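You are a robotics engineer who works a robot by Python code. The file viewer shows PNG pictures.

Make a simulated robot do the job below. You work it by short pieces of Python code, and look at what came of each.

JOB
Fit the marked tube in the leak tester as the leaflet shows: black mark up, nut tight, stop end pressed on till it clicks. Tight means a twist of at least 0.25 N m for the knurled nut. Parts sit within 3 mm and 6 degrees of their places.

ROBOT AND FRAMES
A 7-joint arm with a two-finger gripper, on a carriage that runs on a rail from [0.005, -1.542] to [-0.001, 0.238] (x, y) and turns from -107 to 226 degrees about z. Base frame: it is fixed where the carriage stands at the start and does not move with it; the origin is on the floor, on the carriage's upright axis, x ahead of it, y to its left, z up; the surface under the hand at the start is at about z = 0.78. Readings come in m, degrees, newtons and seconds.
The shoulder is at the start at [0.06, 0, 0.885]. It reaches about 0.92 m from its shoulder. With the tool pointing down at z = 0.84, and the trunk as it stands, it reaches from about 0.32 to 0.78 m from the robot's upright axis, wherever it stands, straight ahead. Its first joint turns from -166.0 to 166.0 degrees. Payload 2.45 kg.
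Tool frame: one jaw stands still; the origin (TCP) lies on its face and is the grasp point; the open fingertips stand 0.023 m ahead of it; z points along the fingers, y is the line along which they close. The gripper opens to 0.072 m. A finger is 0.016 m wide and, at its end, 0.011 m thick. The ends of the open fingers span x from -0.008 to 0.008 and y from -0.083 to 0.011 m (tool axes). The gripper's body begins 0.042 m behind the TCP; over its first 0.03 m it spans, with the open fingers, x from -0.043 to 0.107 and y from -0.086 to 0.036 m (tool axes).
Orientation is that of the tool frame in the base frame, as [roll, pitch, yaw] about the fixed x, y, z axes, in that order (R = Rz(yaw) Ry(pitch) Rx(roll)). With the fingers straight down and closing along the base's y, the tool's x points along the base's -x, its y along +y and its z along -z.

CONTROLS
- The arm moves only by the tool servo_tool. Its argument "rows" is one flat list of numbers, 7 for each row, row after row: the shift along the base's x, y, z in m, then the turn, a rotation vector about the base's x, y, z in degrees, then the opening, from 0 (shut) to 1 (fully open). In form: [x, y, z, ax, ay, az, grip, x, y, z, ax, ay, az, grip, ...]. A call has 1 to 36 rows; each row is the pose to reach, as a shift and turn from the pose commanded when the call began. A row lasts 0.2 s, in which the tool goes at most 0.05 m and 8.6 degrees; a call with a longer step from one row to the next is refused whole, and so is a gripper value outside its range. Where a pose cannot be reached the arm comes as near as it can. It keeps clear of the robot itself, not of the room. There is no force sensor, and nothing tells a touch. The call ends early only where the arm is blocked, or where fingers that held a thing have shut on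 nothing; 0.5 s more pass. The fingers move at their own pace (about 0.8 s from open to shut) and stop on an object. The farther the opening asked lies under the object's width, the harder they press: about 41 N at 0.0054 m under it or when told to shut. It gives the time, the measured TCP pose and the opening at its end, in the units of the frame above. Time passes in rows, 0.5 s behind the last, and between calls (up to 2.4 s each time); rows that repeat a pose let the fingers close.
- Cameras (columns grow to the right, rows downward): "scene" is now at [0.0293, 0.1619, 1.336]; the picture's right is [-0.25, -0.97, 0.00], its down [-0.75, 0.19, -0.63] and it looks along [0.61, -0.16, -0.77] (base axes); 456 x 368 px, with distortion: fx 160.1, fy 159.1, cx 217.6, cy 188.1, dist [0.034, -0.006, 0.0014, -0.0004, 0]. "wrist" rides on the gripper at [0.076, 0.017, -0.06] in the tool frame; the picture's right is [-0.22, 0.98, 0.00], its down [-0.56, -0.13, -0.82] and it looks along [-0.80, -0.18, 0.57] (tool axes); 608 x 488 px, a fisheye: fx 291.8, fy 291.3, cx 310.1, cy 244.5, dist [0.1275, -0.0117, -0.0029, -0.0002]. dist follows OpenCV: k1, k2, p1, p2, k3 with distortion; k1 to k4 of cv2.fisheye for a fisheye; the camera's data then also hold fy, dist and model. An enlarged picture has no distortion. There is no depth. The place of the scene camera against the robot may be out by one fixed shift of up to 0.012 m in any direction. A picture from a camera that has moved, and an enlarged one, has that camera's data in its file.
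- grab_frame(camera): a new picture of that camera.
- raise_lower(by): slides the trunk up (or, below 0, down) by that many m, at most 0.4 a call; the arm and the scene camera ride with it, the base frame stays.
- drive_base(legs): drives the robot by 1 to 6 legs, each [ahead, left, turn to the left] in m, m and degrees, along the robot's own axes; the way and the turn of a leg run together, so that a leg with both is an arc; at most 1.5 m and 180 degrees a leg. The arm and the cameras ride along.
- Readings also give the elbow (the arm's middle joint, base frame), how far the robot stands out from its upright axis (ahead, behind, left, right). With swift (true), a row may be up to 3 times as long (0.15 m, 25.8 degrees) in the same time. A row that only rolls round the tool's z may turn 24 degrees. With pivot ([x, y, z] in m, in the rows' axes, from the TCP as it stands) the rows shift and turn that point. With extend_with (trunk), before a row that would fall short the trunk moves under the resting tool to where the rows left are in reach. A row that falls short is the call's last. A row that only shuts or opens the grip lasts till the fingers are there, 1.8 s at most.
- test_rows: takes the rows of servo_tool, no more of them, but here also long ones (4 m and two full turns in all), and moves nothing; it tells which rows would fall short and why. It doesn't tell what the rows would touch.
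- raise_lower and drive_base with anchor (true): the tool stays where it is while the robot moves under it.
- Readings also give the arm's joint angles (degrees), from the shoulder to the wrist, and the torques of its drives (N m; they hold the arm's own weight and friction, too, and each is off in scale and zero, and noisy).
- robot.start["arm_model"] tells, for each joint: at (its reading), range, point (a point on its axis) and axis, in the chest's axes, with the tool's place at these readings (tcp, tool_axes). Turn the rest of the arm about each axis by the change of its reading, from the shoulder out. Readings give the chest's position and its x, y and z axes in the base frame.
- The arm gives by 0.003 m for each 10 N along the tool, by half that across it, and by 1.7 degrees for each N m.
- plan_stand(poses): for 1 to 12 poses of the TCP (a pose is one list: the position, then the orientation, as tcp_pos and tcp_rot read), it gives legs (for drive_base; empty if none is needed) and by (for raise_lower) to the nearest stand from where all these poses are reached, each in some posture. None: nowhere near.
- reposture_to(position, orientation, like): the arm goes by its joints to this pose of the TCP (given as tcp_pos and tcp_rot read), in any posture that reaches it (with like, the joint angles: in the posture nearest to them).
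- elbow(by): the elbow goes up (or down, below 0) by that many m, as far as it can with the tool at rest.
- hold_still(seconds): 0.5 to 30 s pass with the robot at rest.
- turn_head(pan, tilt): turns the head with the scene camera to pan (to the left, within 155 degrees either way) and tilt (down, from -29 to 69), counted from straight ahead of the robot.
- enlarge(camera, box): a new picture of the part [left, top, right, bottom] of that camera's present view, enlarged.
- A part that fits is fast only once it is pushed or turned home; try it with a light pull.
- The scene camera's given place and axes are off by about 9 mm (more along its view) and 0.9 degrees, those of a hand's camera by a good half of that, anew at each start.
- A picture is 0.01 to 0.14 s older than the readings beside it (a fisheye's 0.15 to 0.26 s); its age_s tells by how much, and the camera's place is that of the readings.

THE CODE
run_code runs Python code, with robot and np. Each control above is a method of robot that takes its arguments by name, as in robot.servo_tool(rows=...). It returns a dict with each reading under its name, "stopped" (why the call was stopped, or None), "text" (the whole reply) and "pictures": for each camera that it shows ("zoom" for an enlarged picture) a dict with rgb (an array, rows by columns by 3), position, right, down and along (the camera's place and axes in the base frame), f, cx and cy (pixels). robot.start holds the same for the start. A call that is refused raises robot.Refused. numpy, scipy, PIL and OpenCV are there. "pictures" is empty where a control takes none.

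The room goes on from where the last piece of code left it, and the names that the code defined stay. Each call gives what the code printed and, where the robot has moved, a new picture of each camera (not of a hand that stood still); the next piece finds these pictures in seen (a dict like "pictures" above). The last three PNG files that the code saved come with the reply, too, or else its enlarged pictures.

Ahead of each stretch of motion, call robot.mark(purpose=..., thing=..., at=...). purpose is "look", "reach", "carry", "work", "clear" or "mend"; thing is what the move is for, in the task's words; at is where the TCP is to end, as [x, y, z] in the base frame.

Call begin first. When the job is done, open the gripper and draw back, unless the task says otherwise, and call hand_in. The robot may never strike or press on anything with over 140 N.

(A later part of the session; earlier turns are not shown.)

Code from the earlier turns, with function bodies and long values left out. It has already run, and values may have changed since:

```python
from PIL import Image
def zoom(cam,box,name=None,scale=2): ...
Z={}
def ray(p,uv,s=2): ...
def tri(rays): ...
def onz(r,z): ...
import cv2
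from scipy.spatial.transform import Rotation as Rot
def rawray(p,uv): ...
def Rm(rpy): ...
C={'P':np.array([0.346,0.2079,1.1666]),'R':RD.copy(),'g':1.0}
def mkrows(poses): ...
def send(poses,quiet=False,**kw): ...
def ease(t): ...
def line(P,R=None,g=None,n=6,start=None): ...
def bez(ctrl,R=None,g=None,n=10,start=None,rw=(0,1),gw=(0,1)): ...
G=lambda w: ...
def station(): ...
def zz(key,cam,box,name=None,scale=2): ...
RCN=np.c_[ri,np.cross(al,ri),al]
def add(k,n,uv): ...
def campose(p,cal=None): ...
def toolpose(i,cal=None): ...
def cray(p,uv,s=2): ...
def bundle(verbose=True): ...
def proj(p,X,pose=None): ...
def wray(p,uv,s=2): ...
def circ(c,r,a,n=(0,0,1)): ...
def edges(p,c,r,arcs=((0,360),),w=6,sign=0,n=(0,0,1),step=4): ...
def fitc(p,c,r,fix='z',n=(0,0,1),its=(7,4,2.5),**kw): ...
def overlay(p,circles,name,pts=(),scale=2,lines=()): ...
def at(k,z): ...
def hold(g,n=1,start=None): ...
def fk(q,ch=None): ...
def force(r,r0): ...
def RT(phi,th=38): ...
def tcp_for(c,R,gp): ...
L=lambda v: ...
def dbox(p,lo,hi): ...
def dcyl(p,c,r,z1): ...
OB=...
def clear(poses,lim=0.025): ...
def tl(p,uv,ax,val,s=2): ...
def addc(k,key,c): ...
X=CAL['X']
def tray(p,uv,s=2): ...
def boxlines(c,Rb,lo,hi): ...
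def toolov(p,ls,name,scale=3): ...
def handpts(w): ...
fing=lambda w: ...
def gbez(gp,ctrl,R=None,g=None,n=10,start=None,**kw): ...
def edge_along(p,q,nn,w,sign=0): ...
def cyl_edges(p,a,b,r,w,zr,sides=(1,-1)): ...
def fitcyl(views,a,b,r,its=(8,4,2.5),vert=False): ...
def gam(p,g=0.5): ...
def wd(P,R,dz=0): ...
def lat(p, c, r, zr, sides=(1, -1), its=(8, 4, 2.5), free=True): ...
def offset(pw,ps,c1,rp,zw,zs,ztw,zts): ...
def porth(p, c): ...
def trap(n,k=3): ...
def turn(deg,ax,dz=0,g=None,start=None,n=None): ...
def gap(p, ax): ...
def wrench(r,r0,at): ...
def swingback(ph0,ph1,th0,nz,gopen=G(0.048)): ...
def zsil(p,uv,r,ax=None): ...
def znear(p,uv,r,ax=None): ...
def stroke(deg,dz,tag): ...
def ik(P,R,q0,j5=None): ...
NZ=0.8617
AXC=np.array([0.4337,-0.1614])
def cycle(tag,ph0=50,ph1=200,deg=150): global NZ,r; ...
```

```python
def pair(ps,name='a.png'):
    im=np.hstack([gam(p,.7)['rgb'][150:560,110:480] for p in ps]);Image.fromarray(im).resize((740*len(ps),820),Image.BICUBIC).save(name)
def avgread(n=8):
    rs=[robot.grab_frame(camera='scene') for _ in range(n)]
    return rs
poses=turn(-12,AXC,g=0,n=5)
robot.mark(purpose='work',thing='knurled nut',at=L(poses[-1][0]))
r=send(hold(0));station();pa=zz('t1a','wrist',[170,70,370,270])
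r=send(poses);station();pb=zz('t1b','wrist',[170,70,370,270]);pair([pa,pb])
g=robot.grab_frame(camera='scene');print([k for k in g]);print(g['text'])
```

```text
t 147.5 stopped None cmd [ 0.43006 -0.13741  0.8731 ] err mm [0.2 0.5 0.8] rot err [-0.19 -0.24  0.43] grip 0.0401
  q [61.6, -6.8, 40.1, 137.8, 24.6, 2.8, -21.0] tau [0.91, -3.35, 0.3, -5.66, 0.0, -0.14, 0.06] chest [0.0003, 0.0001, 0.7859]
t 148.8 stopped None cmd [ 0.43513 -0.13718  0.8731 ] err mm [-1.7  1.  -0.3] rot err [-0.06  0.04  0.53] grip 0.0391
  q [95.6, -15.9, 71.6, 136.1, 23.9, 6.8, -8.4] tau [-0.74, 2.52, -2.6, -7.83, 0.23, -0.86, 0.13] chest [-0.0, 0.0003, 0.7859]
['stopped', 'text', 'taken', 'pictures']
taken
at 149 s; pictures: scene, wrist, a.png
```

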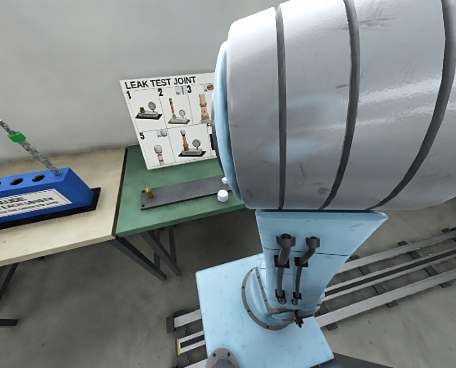

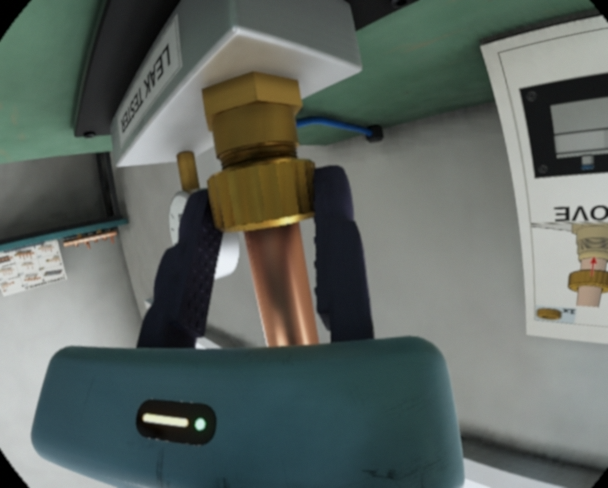

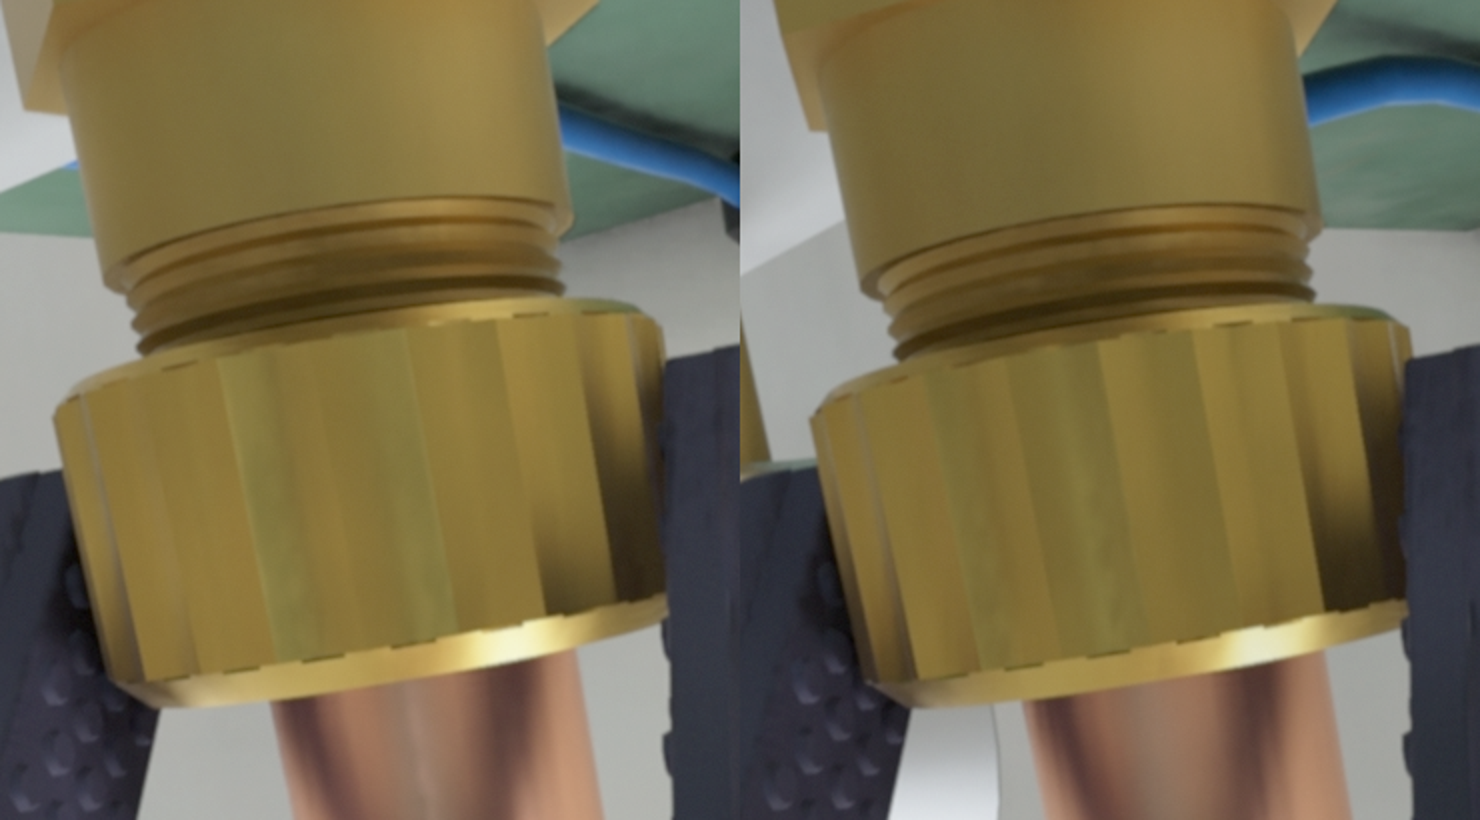

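```python
poses=turn(-6,AXC,g=0,n=4)
robot.mark(purpose='work',thing='knurled nut',at=L(poses[-1][0]))
r=send(poses);station();pc=zz('t1c','wrist',[170,70,370,270]);pair([pb,pc])
```

```text
t 149.8 stopped None cmd [ 0.43765 -0.13746  0.8731 ] err mm [-0.9 -0.1 -0.2] rot err [-0.04  0.17  1.06] grip 0.0391
  q [101.5, -20.9, 76.0, 134.9, 25.5, 9.7, -5.3] tau [-0.11, 3.7, -3.12, -7.75, 0.33, -0.7, 0.31] chest [0.0001, 0.0003, 0.7859]
at 150 s; pictures: scene, wrist, a.png
```

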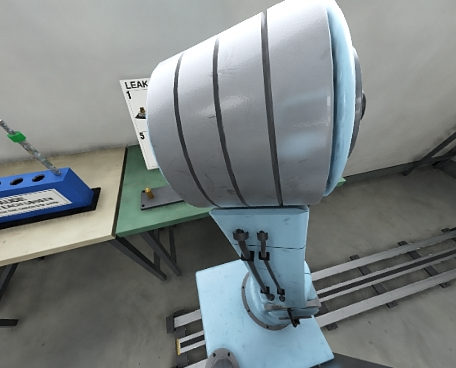

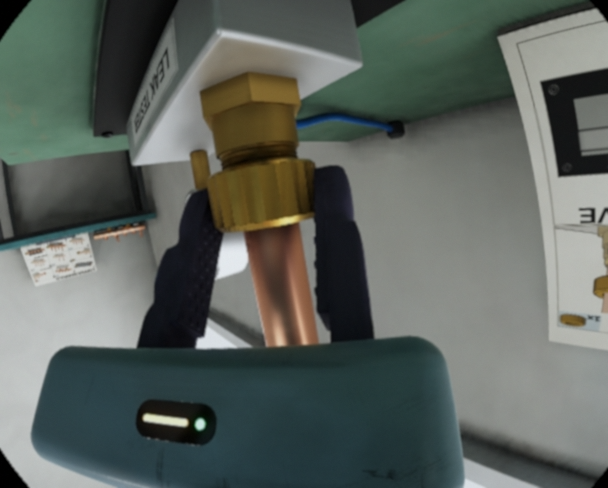

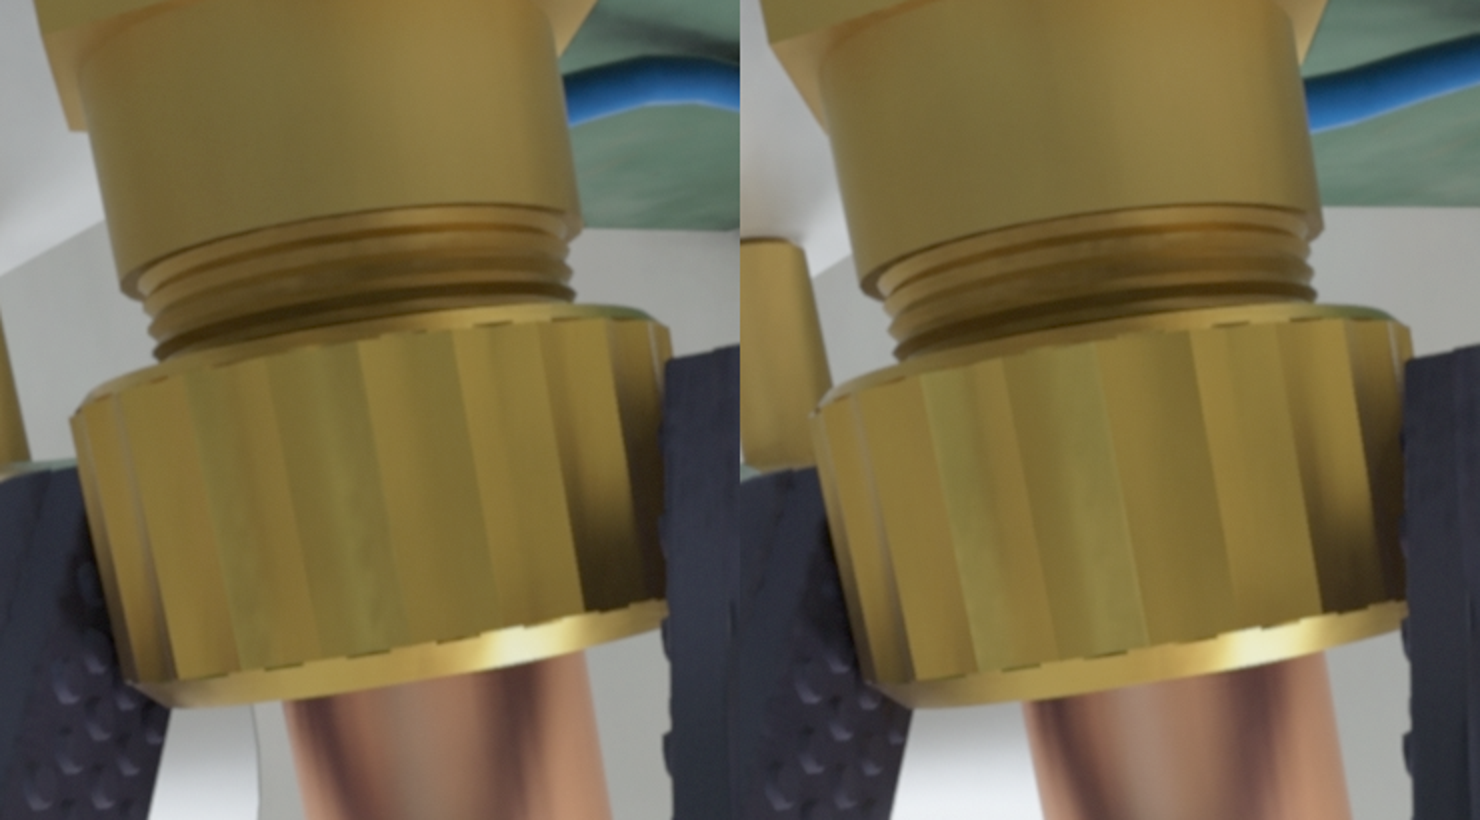

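```python
bx=[[400,20,600,200],[10,170,150,310],[300,60,420,170]]
A_=[zz('rb%da'%k,'wrist',b) for k,b in enumerate(bx)]
robot.mark(purpose='clear',thing='knurled nut',at=L(C['P']))
rg=r;r=send(hold(G(0.050)));print('wrench',wrench(rg,r,[*AXC,NZ]));station();C['w']=0
B_=[zz('rb%db'%k,'wrist',b) for k,b in enumerate(bx)]
for a_,b_ in zip(A_,B_):
    ga,gb=[cv2.cvtColor(x['rgb'],cv2.COLOR_RGB2GRAY) for x in (a_,b_)]
    f=cv2.goodFeaturesToTrack(ga,60,0.05,12);g2,st,_=cv2.calcOpticalFlowPyrLK(ga,gb,f,None,winSize=(31,31),maxLevel=4)
    da=wray(a_,f[st==1],1)[1];db=wray(b_,g2[st==1],1)[1]
    dz=np.degrees(np.arctan2(db[:,1],db[:,0])-np.arctan2(da[:,1],da[:,0]));print(len(dz),np.percentile(dz,[25,50,75]))
pd=zz('t1d','wrist',[170,70,370,270]);pair([pc,pd])
```

```text
t 150.3 stopped None cmd [ 0.43765 -0.13746  0.8731 ] err mm [-1.1  0.5  0.5] rot err [0.03 0.24 0.16] grip 0.0505
  q [102.4, -22.0, 76.7, 134.6, 25.8, 10.4, -4.7] tau [1.36, 3.46, -4.42, -7.06, 0.0, -0.92, -0.15] chest [0.0002, 0.0002, 0.7859]
wrench [ 4.01  3.02 -1.14 -0.12  0.07 -0.68]
29 [0.89486 1.00978 1.0641 ]
60 [1.58578 1.59345 1.59834]
14 [-1.03748 -0.01089  0.98216]
at 150 s; pictures: scene, wrist, a.png
```

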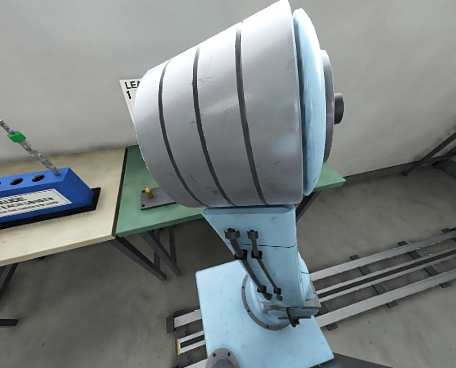

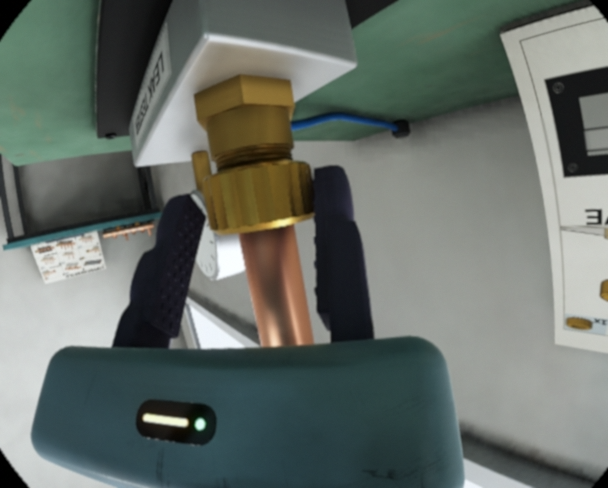

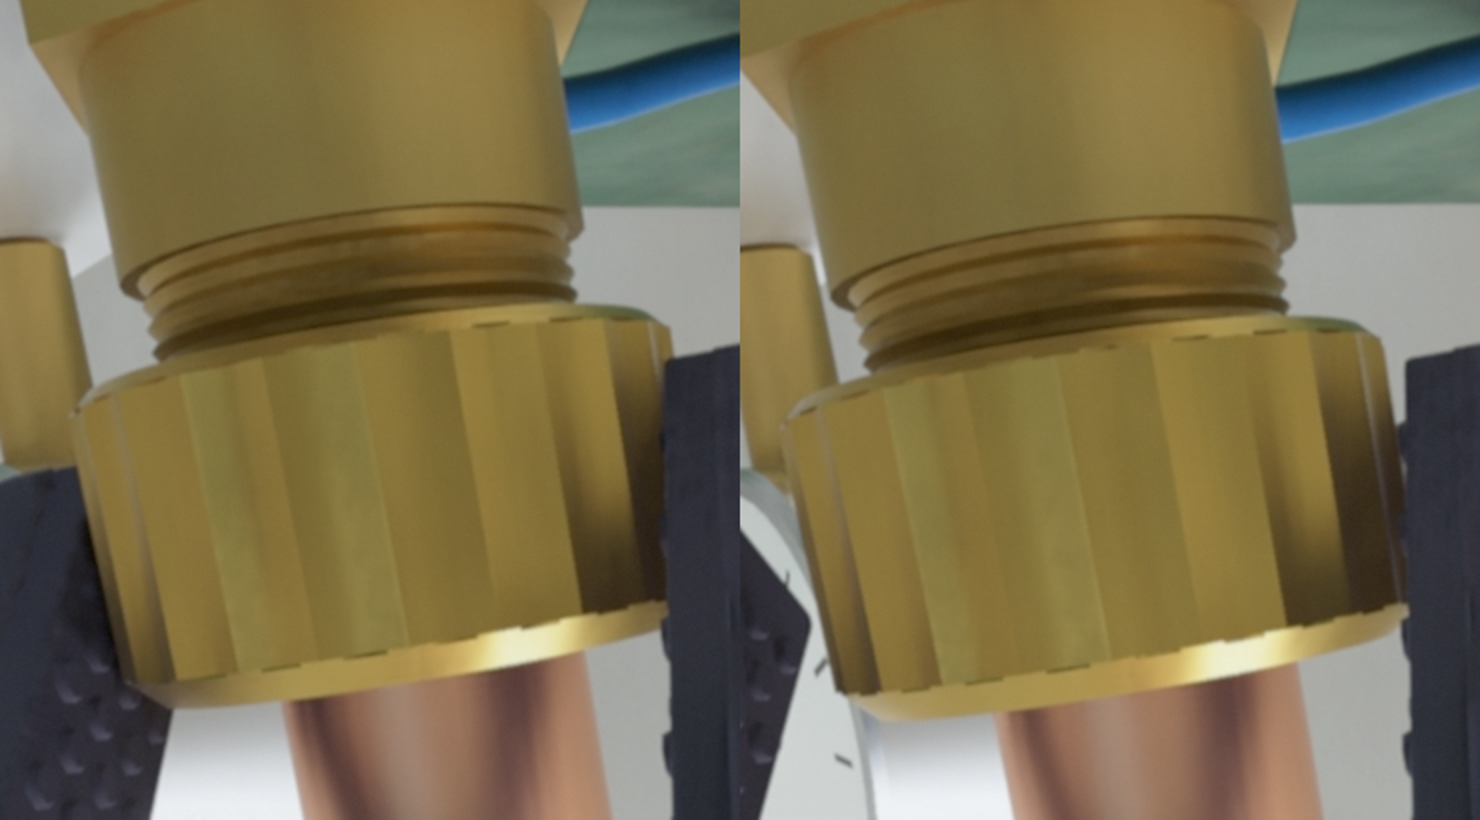

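```python
OB['nut']=lambda p:dcyl(p,AXC,.0205,.869)
CAP=np.array([0.3420,0.0712,0.8114]);GC=np.array([0,-0.018,0.0])
R=RT(180,0);pre=tcp_for(CAP+[0,0,0.04],R,GC+[0,-0.004,0])
back=-C['R'][:,2];yy=C['R'][:,1];P_=C['P']
poses=bez([P_+back*0.035+yy*0.012,P_+back*0.10+[0,0,0.02],pre+[0,-0.02,0.10],pre],R=R,g=G(0.048),n=15,rw=(0.15,0.95))
clear(poses);t=robot.test_rows(rows=mkrows(poses+[(pre-[0,0,0.04],R,.6)]))['text'];print(t)
print(np.round([wd(P,Rr,-0.1) for P,Rr,g in poses],3))
if t.startswith('every'):
    robot.mark(purpose='reach',thing='stop end',at=L(pre))
    r=send(poses);print(r['elbow']);station()
    p1=zz('c1','wrist',[170,40,380,240]);p3=zz('c1s','scene',[255,115,320,175],'b.png',3)
    cc=fitc(p1,CAP,.015,fix='z',sign=-1,its=(12,5,3));print(cc[:3])
    overlay(p1,[cc[:2],(cc[0]-[0,0,.007],.018),(cc[0]-[0,0,.0245],.018)],'a.png')
```

```text
{('fix', 'tube'): (0.0096, 0), ('fix', 'nut'): (0.0008, 0), ('fix', 'port'): (0.0061, 0), ('mov', 'tube'): (0.016, 1), ('mov', 'nut'): (0.0063, 1), ('mov', 'port'): (0.0147, 0), ('body', 'tube'): (0.0211, 0), ('ring', 'tube'): (0.0248, 0), ('box', 'tube'): (0.0078, 0), ('fix', 'cap'): (0.0162, 14), ('mov', 'cap'): (0.0179, 14)}
every row is in reach
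[0.36  0.361 0.363 0.366 0.377 0.387 0.395 0.401 0.405 0.405 0.403 0.399
 0.395 0.389 0.387]
t 152.9 stopped None cmd [0.342  0.0932 0.8514] err mm [ 30.3 -97.4  80.4] rot err [ -8.47 -21.17 -20.17] grip 0.0505
  q [63.2, -26.2, 48.2, 126.4, 0.7, 58.8, -17.7] tau [1.34, 2.13, -3.94, -7.62, -0.18, -0.54, -0.09] chest [0.0002, 0.0002, 0.7861]
[0.0155, 0.1519, 1.1616]
(array([0.34331, 0.07058, 0.8114 ]), 0.016136925466473575, 0.2211876327894418)
at 153 s; pictures: scene, wrist, b.png, a.png
```

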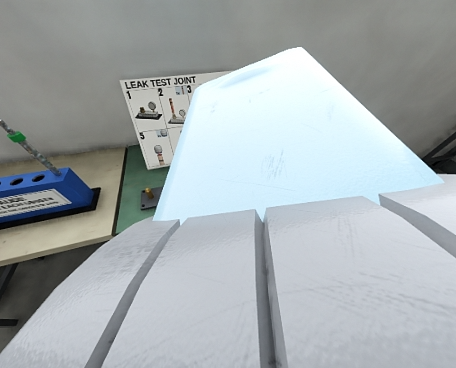

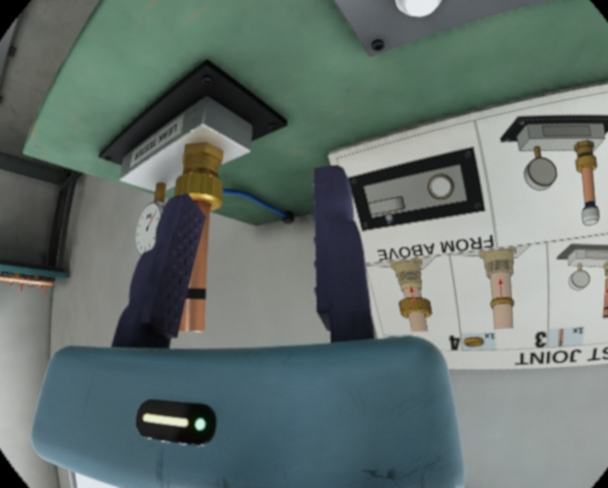

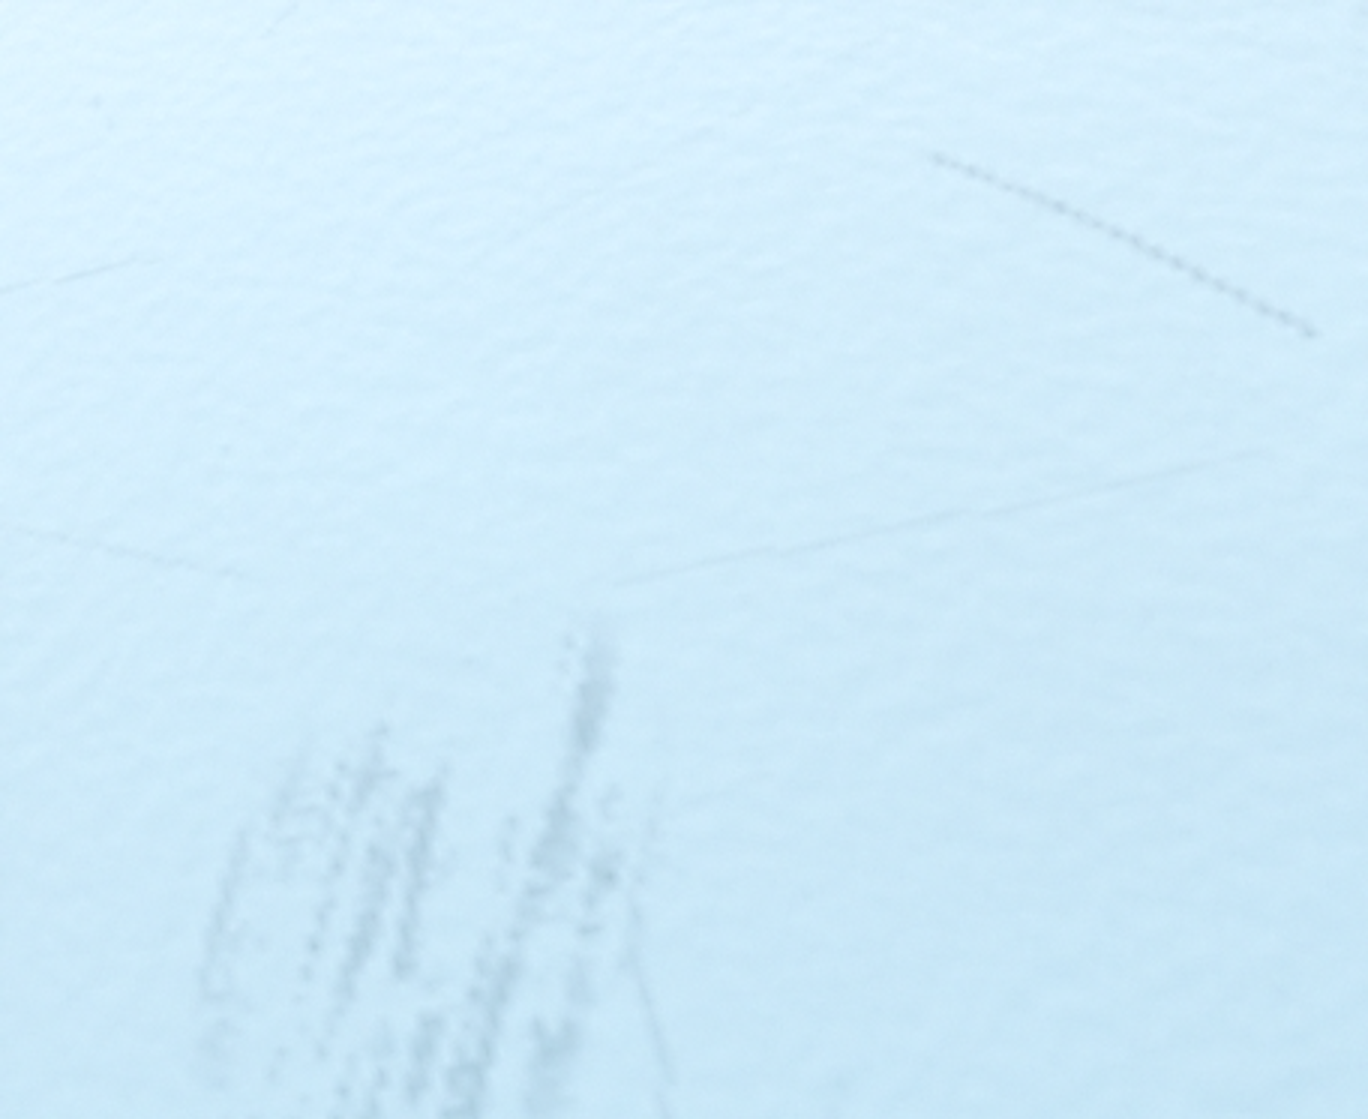

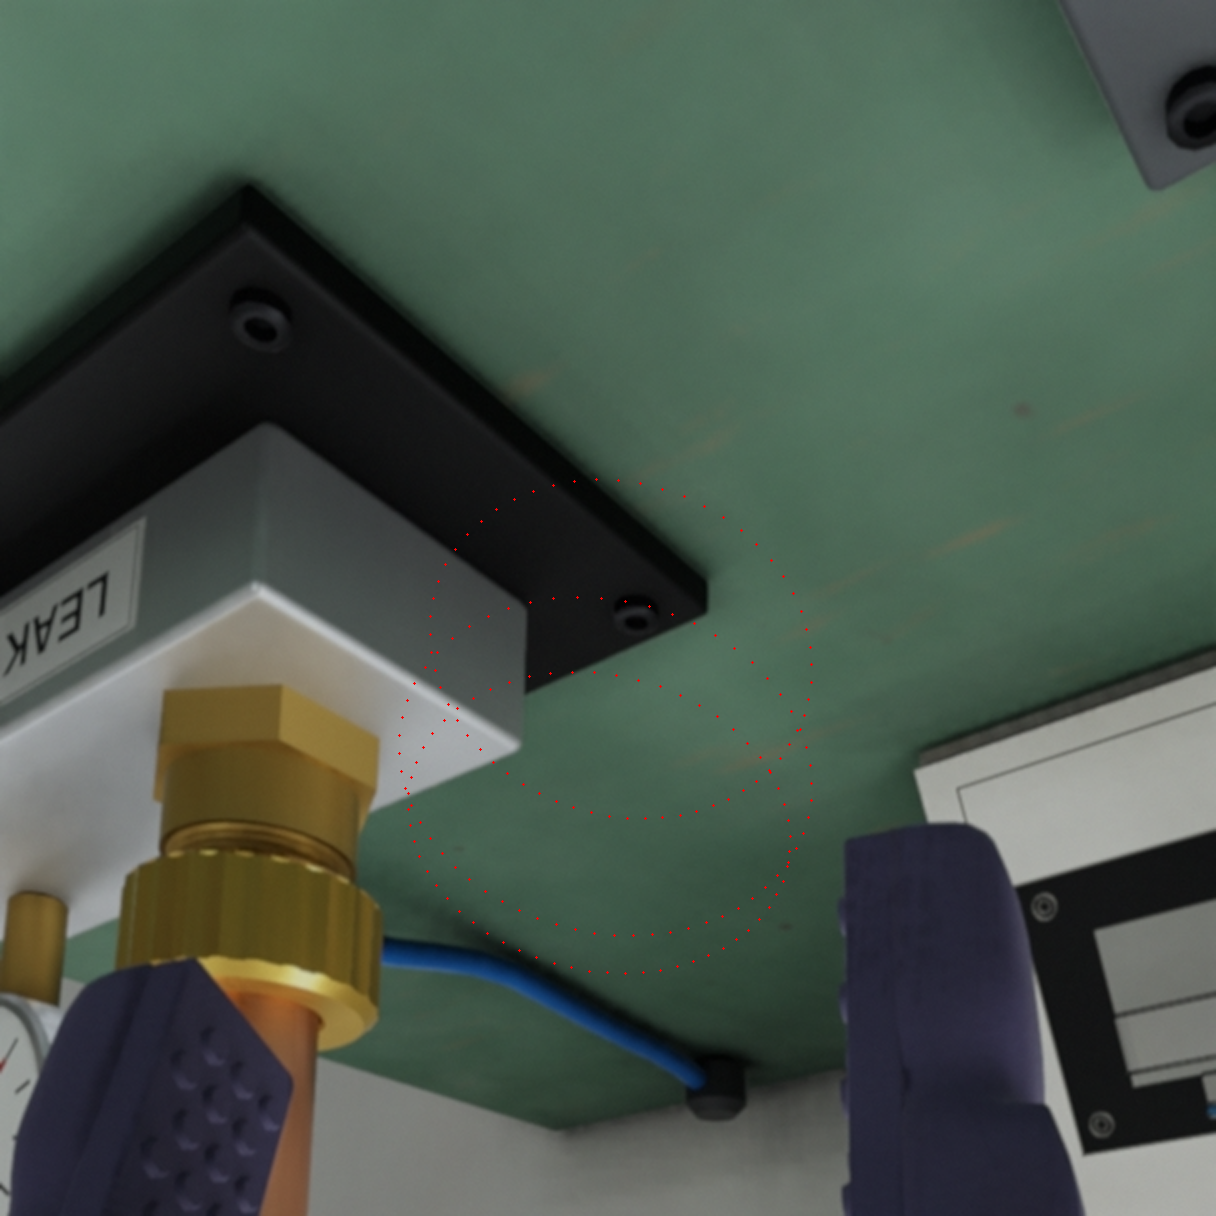

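```python
print(r['text'])
for k,(P,Rr,g) in enumerate(poses): print(k+1,np.round(1000*(np.array(r['tcp_pos'])-P),1),np.round(Rot.from_matrix(Rm(r['tcp_rot'])@Rr.T).as_rotvec(degrees=True),1))
```

```text
time: 152.9
tcp_pos: [0.3723, -0.0042, 0.9318]
tcp_rot: [-175.2, 22.2, 160.5]
grip_width: 0.0505
joint angles: [63.2, -26.2, 48.2, 126.4, 0.7, 58.8, -17.7]
joint torques: [1.34, 2.13, -3.94, -7.62, -0.18, -0.54, -0.09]
elbow: [0.0155, 0.1519, 1.1616]
out of reach, approached as far as the arm can: row 9 (row 9: the arm would meet the robot's body; short by 0.03 m and 7.0 degrees)
joints allow a turn about the tool's z of: [10.0, 0.0]
trunk travel left (down, up): [-0.268, 0.322]
robot x, y, heading: [0.001, -0.0022, -0.1]
stands out: [0.4, 0.228, 0.448, 1.752]
chest position: [0.0002, 0.0002, 0.7861]
chest axes: [[1.0, 0.0, -0.0001], [0.0, 1.0, -0.0001], [0.0001, 0.0001, 1.0]]
head pan, tilt: [-14.3, 50.7]
1 [-64.2 130.7  56. ] [ 8.4 21.7 20.5]
2 [-60.4 123.9  48.3] [ 8.4 21.7 20.5]
3 [-53.5 113.6  36.7] [ 8.4 21.7 20.5]
4 [-43.8  99.   23.6] [ 7.9 20.3 19.2]
5 [-32.3  79.5  11.6] [ 6.1 15.8 14.9]
6 [-20.   55.5   3. ] [ 4.2 10.9 10.2]
7 [-7.9 28.4 -1. ] [2.1 5.6 5.2]
8 [ 3.2 -0.   0.4] [-0.   0.3  0.2]
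9 [ 12.8 -27.6   7.2] [-2.1 -5.  -4.8]
10 [ 20.3 -52.3  18.9] [ -4.1 -10.   -9.5]
11 [ 25.6 -72.1  34.3] [ -5.8 -14.5 -13.8]
12 [ 28.6 -85.7  51.1] [ -7.3 -18.3 -17.4]
13 [ 29.9 -93.3  66.1] [ -8.5 -21.2 -20.2]
14 [ 30.3 -96.5  76.6] [ -8.5 -21.2 -20.2]
15 [ 30.3 -97.4  80.4] [ -8.5 -21.2 -20.2]
at 153 s; pictures: none, as the robot has not moved
```

```python
C['P']=np.array(r['tcp_pos']);C['R']=Rm(r['tcp_rot']);C['g']=G(0.0505)
rs_=[r]
R=RT(180,0)
def rest(): return bez([C['P']+[-0.02,0.05,0],pre+[0,0,0.06],pre],R=R,g=G(0.047),n=9,rw=(0,0.9))
t=robot.test_rows(rows=mkrows(rest()))['text'];print(t)
robot.mark(purpose='mend',thing='stop end',at=L(C['P']))
r=robot.elbow(by=0.035);print(r['text']);rs_.append(r)
print(robot.test_rows(rows=mkrows(rest()))['text'])
```

```text
would fall short: row 1, 2, 3, 4, 5, 6 (row 1: the arm would meet the robot's body; short by 0.006 m and 1.0 degrees; another posture of the arm reaches the last pose; with extend_with the robot looks for a place from which the rows are in reach)
time: 153.3
tcp_pos: [0.3722, -0.0043, 0.9317]
tcp_rot: [-175.2, 22.2, 160.5]
grip_width: 0.0505
joint angles: [63.2, -26.2, 48.2, 126.4, 0.7, 58.8, -17.8]
joint torques: [0.79, 2.52, -4.1, -7.41, -0.11, -0.64, -0.14]
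elbow: [0.0155, 0.1519, 1.1616]
out of reach, approached as far as the arm can: row 1
trunk travel left (down, up): [-0.268, 0.322]
robot x, y, heading: [0.001, -0.0022, -0.1]
stands out: [0.4, 0.228, 0.448, 1.753]
chest position: [0.0002, 0.0002, 0.7861]
chest axes: [[1.0, 0.0, 0.0], [0.0, 1.0, 0.0], [0.0, 0.0, 1.0]]
head pan, tilt: [-14.3, 50.7]
would fall short: row 1, 2, 3, 4, 5, 6 (row 1: the arm would meet the robot's body; short by 0.006 m and 1.0 degrees; another posture of the arm reaches the last pose; with extend_with the robot looks for a place from which the rows are in reach)
at 153 s; pictures: scene, wrist
```

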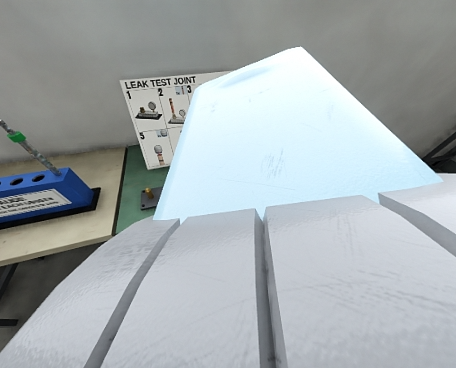

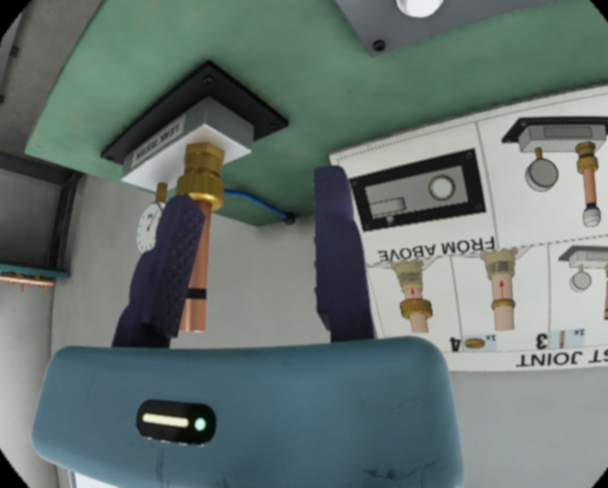

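```python
P_=C['P']
opts={}
for name,ctrl,rw,ph in [('straight',[pre],(0,0.6),180),('down first',[P_+[0.01,0.005,-0.04],pre+[0.02,-0.02,0.02],pre],(0,0.5),180),('fwd',[P_+[0.03,0.0,-0.03],pre+[0.03,-0.01,0.02],pre],(0,0.6),180),('fwd160',[P_+[0.03,0.0,-0.03],pre+[0.03,-0.01,0.02],pre],(0,0.6),160)]:
    ps=bez(ctrl,R=RT(ph,0),g=G(0.047),n=11,rw=rw);opts[name]=ps
    print(name,robot.test_rows(rows=mkrows(ps))['text'])
    more=[(pre-[0,0,0.04],R,.6),(pre+[0.02,-0.03,0.03],R,.6),(np.array([0.42,-0.08,0.98]),RT(200,0),.6),(np.array([0.425,-0.145,1.02]),RT(210,0),.6),(np.array([0.425,-0.145,.97]),RT(210,0),.6)]
    print('   on:',robot.test_rows(rows=mkrows(ps+more))['text'])
```

```text
straight every row is in reach
   on: every row is in reach
down first every row is in reach
   on: every row is in reach
fwd every row is in reach
   on: every row is in reach
fwd160 every row is in reach
   on: every row is in reach
at 153 s; pictures: scene, wrist
```

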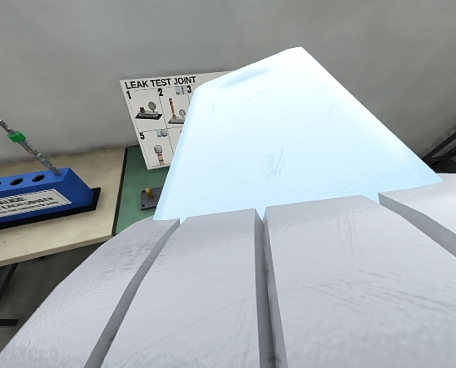

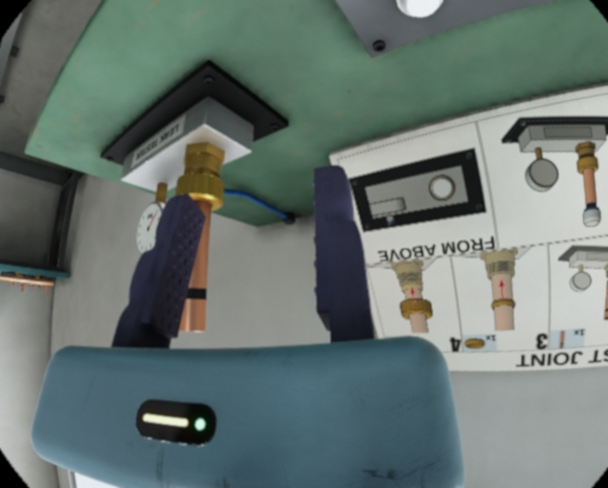

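```python
_send=send
def send(poses,**kw):
    r=_send(poses,**kw)
    if 'out of reach' in r['text'] or r['stopped']:
        print(r['text']);raise RuntimeError('fell short')
    return r
poses=opts['down first'];clear(poses)
robot.mark(purpose='reach',thing='stop end',at=L(pre))
r=send(poses);print(r['elbow']);station()
p1=zz('c1','wrist',[170,40,380,240]);p3=zz('c1s','scene',[255,115,320,175],'b.png',3)
cc=fitc(p1,CAP,.015,fix='z',sign=-1,its=(12,5,3));print(cc[:3])
overlay(p1,[cc[:2],(cc[0]-[0,0,.007],.018),(cc[0]-[0,0,.0245],.018),(X['scrBR'],.002),(X['scrFR'],.002)],'a.png')
print(p1['along'],campose(p1)[0][:,2],C['R']@RCN[:,2])
```

```text
{('fix', 'cap'): (0.0162, 10), ('mov', 'cap'): (0.0174, 10)}
t 155.8 stopped None cmd [0.342  0.0932 0.8514] err mm [-2.4  1.6  1.4] rot err [ 0.3 -0.2 -0.1] grip 0.0474
  q [57.5, -12.7, 66.4, 130.1, -3.3, 65.3, -17.4] tau [0.51, 0.63, -2.81, -6.66, -0.04, -0.14, -0.12] chest [0.0002, 0.0002, 0.7858]
[0.0501, 0.0814, 1.1848]
(array([0.33972, 0.07267, 0.8114 ]), 0.014492253744587315, 0.03236709065215001)
[ 0.8019 -0.1776 -0.5705] [ 0.79987 -0.17805 -0.57316] [ 0.79994 -0.17839 -0.57296]
at 156 s; pictures: scene, wrist, b.png, a.png
```

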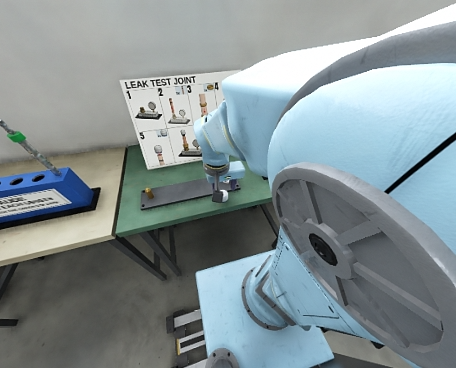

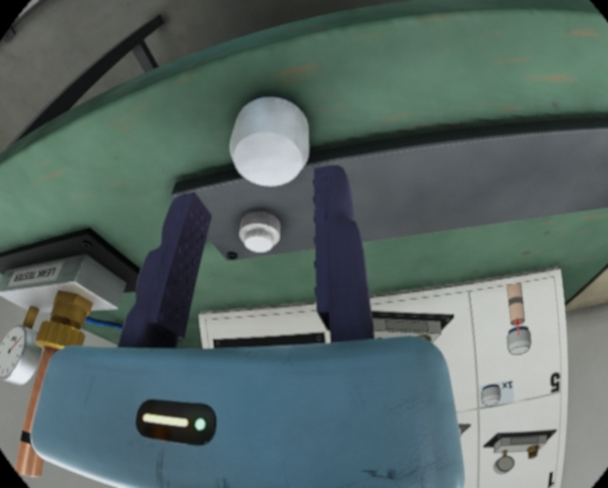

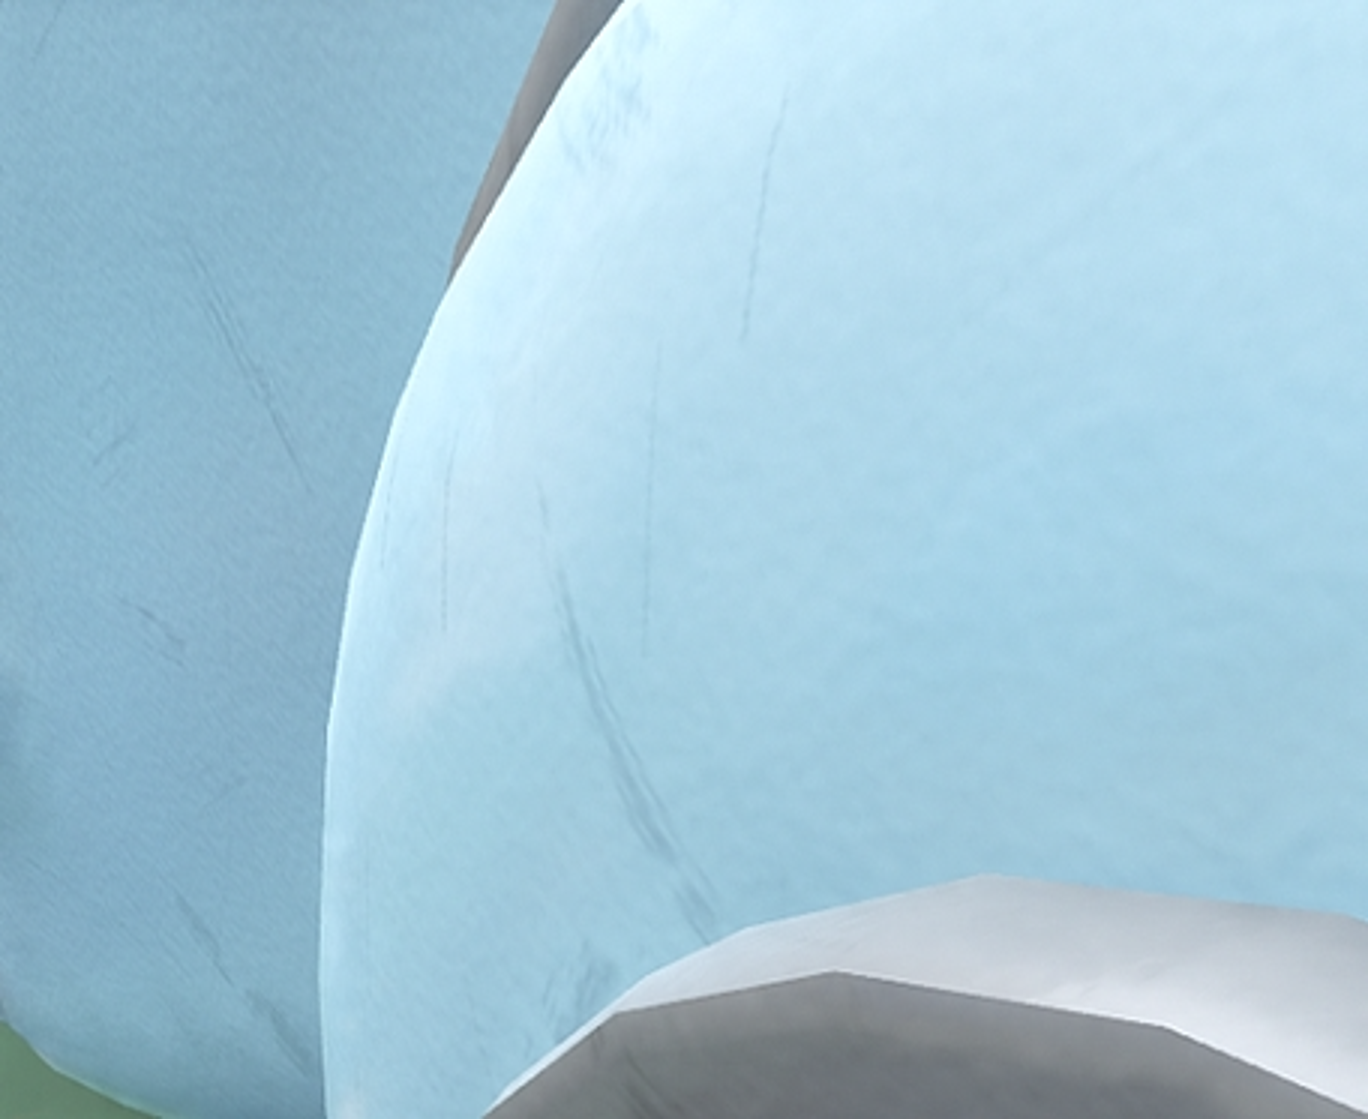

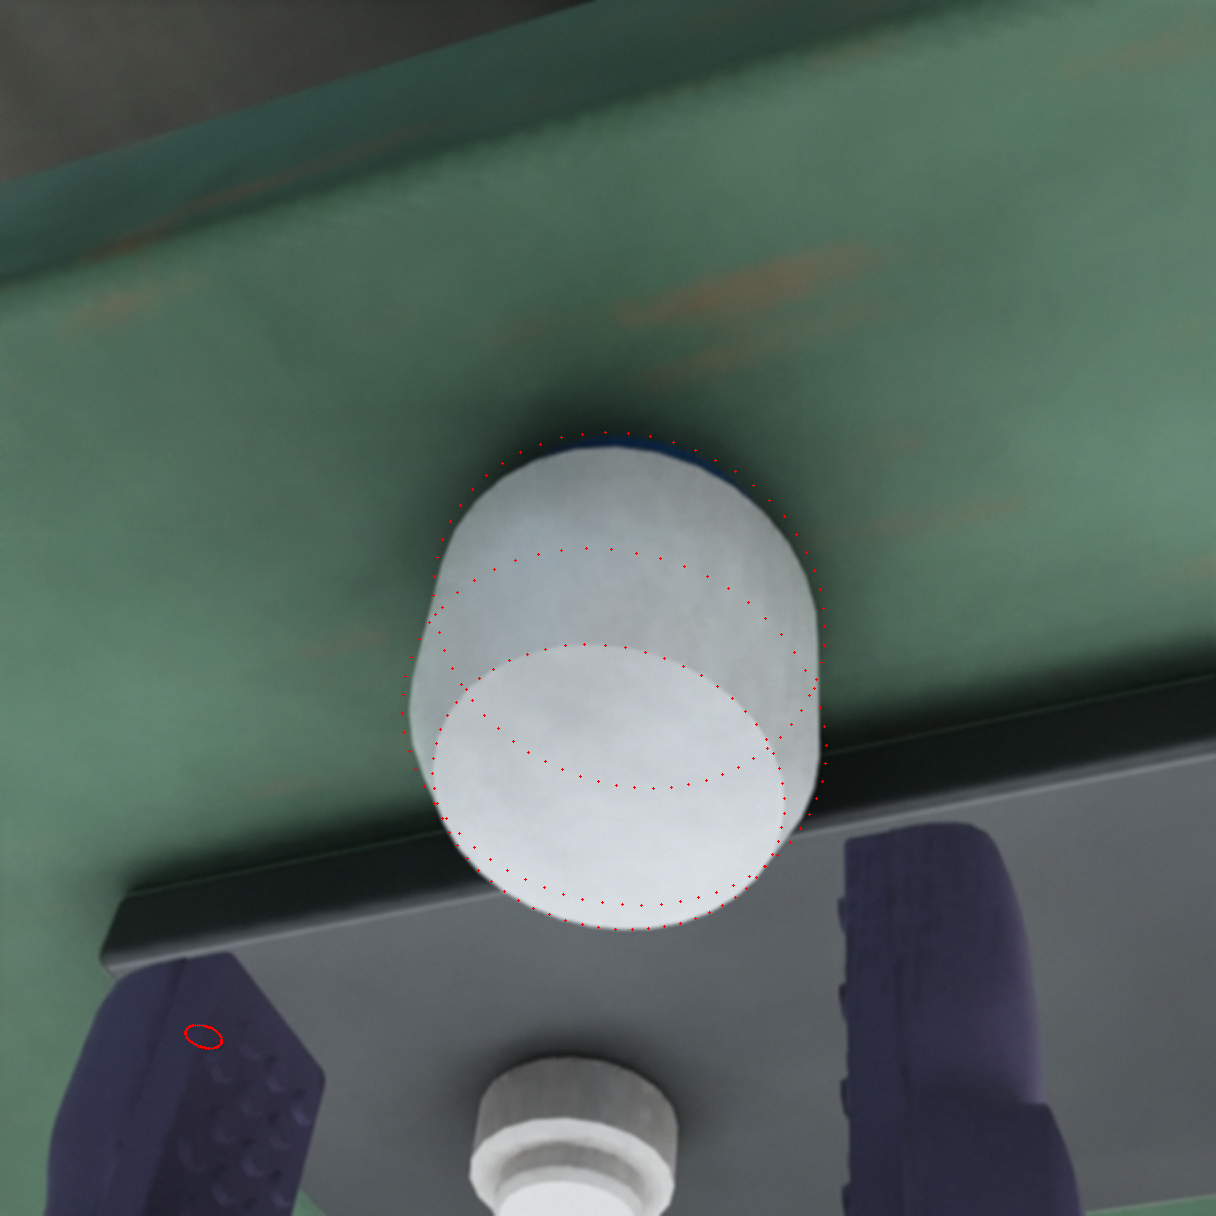

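```python
for rr in (.0148,.015): print(rr,fitc(p1,cc[0],rr,fix='r',sign=-1,its=(6,3))[:3])
for key in ('w_parts','w1_parts','w6b'): print(key,fitc(Z[key],X['cap'],.015,sign=-1,its=(4,3))[:3])
pa=zz('c1a','wrist',[60,170,280,350]);pb=zz('c1b','wrist',[480,200,600,320])
overlay(pa,[(X[k],.002) for k in('scrBR','corFR','tsFL','leafBR','blkFL','blkBL')],'a.png');overlay(pb,[(X[k],.003) for k in('leafBL','spot1','spot3')],'b.png')
```

```text
0.0148 (array([0.34126, 0.07194, 0.80933]), 0.0148, 0.029908090008242544)
0.015 (array([0.34227, 0.07147, 0.80798]), 0.015, 0.03394694874353163)
w_parts (array([0.34173, 0.07173, 0.81141]), 0.015041636200808017, 0.05196385081034441)
w1_parts (array([0.34176, 0.07165, 0.81141]), 0.014999811618812182, 0.03417071001375789)
w6b (array([0.34185, 0.07182, 0.81141]), 0.014965828871305337, 0.05671942921002711)
at 156 s; pictures: a.png, b.png
```

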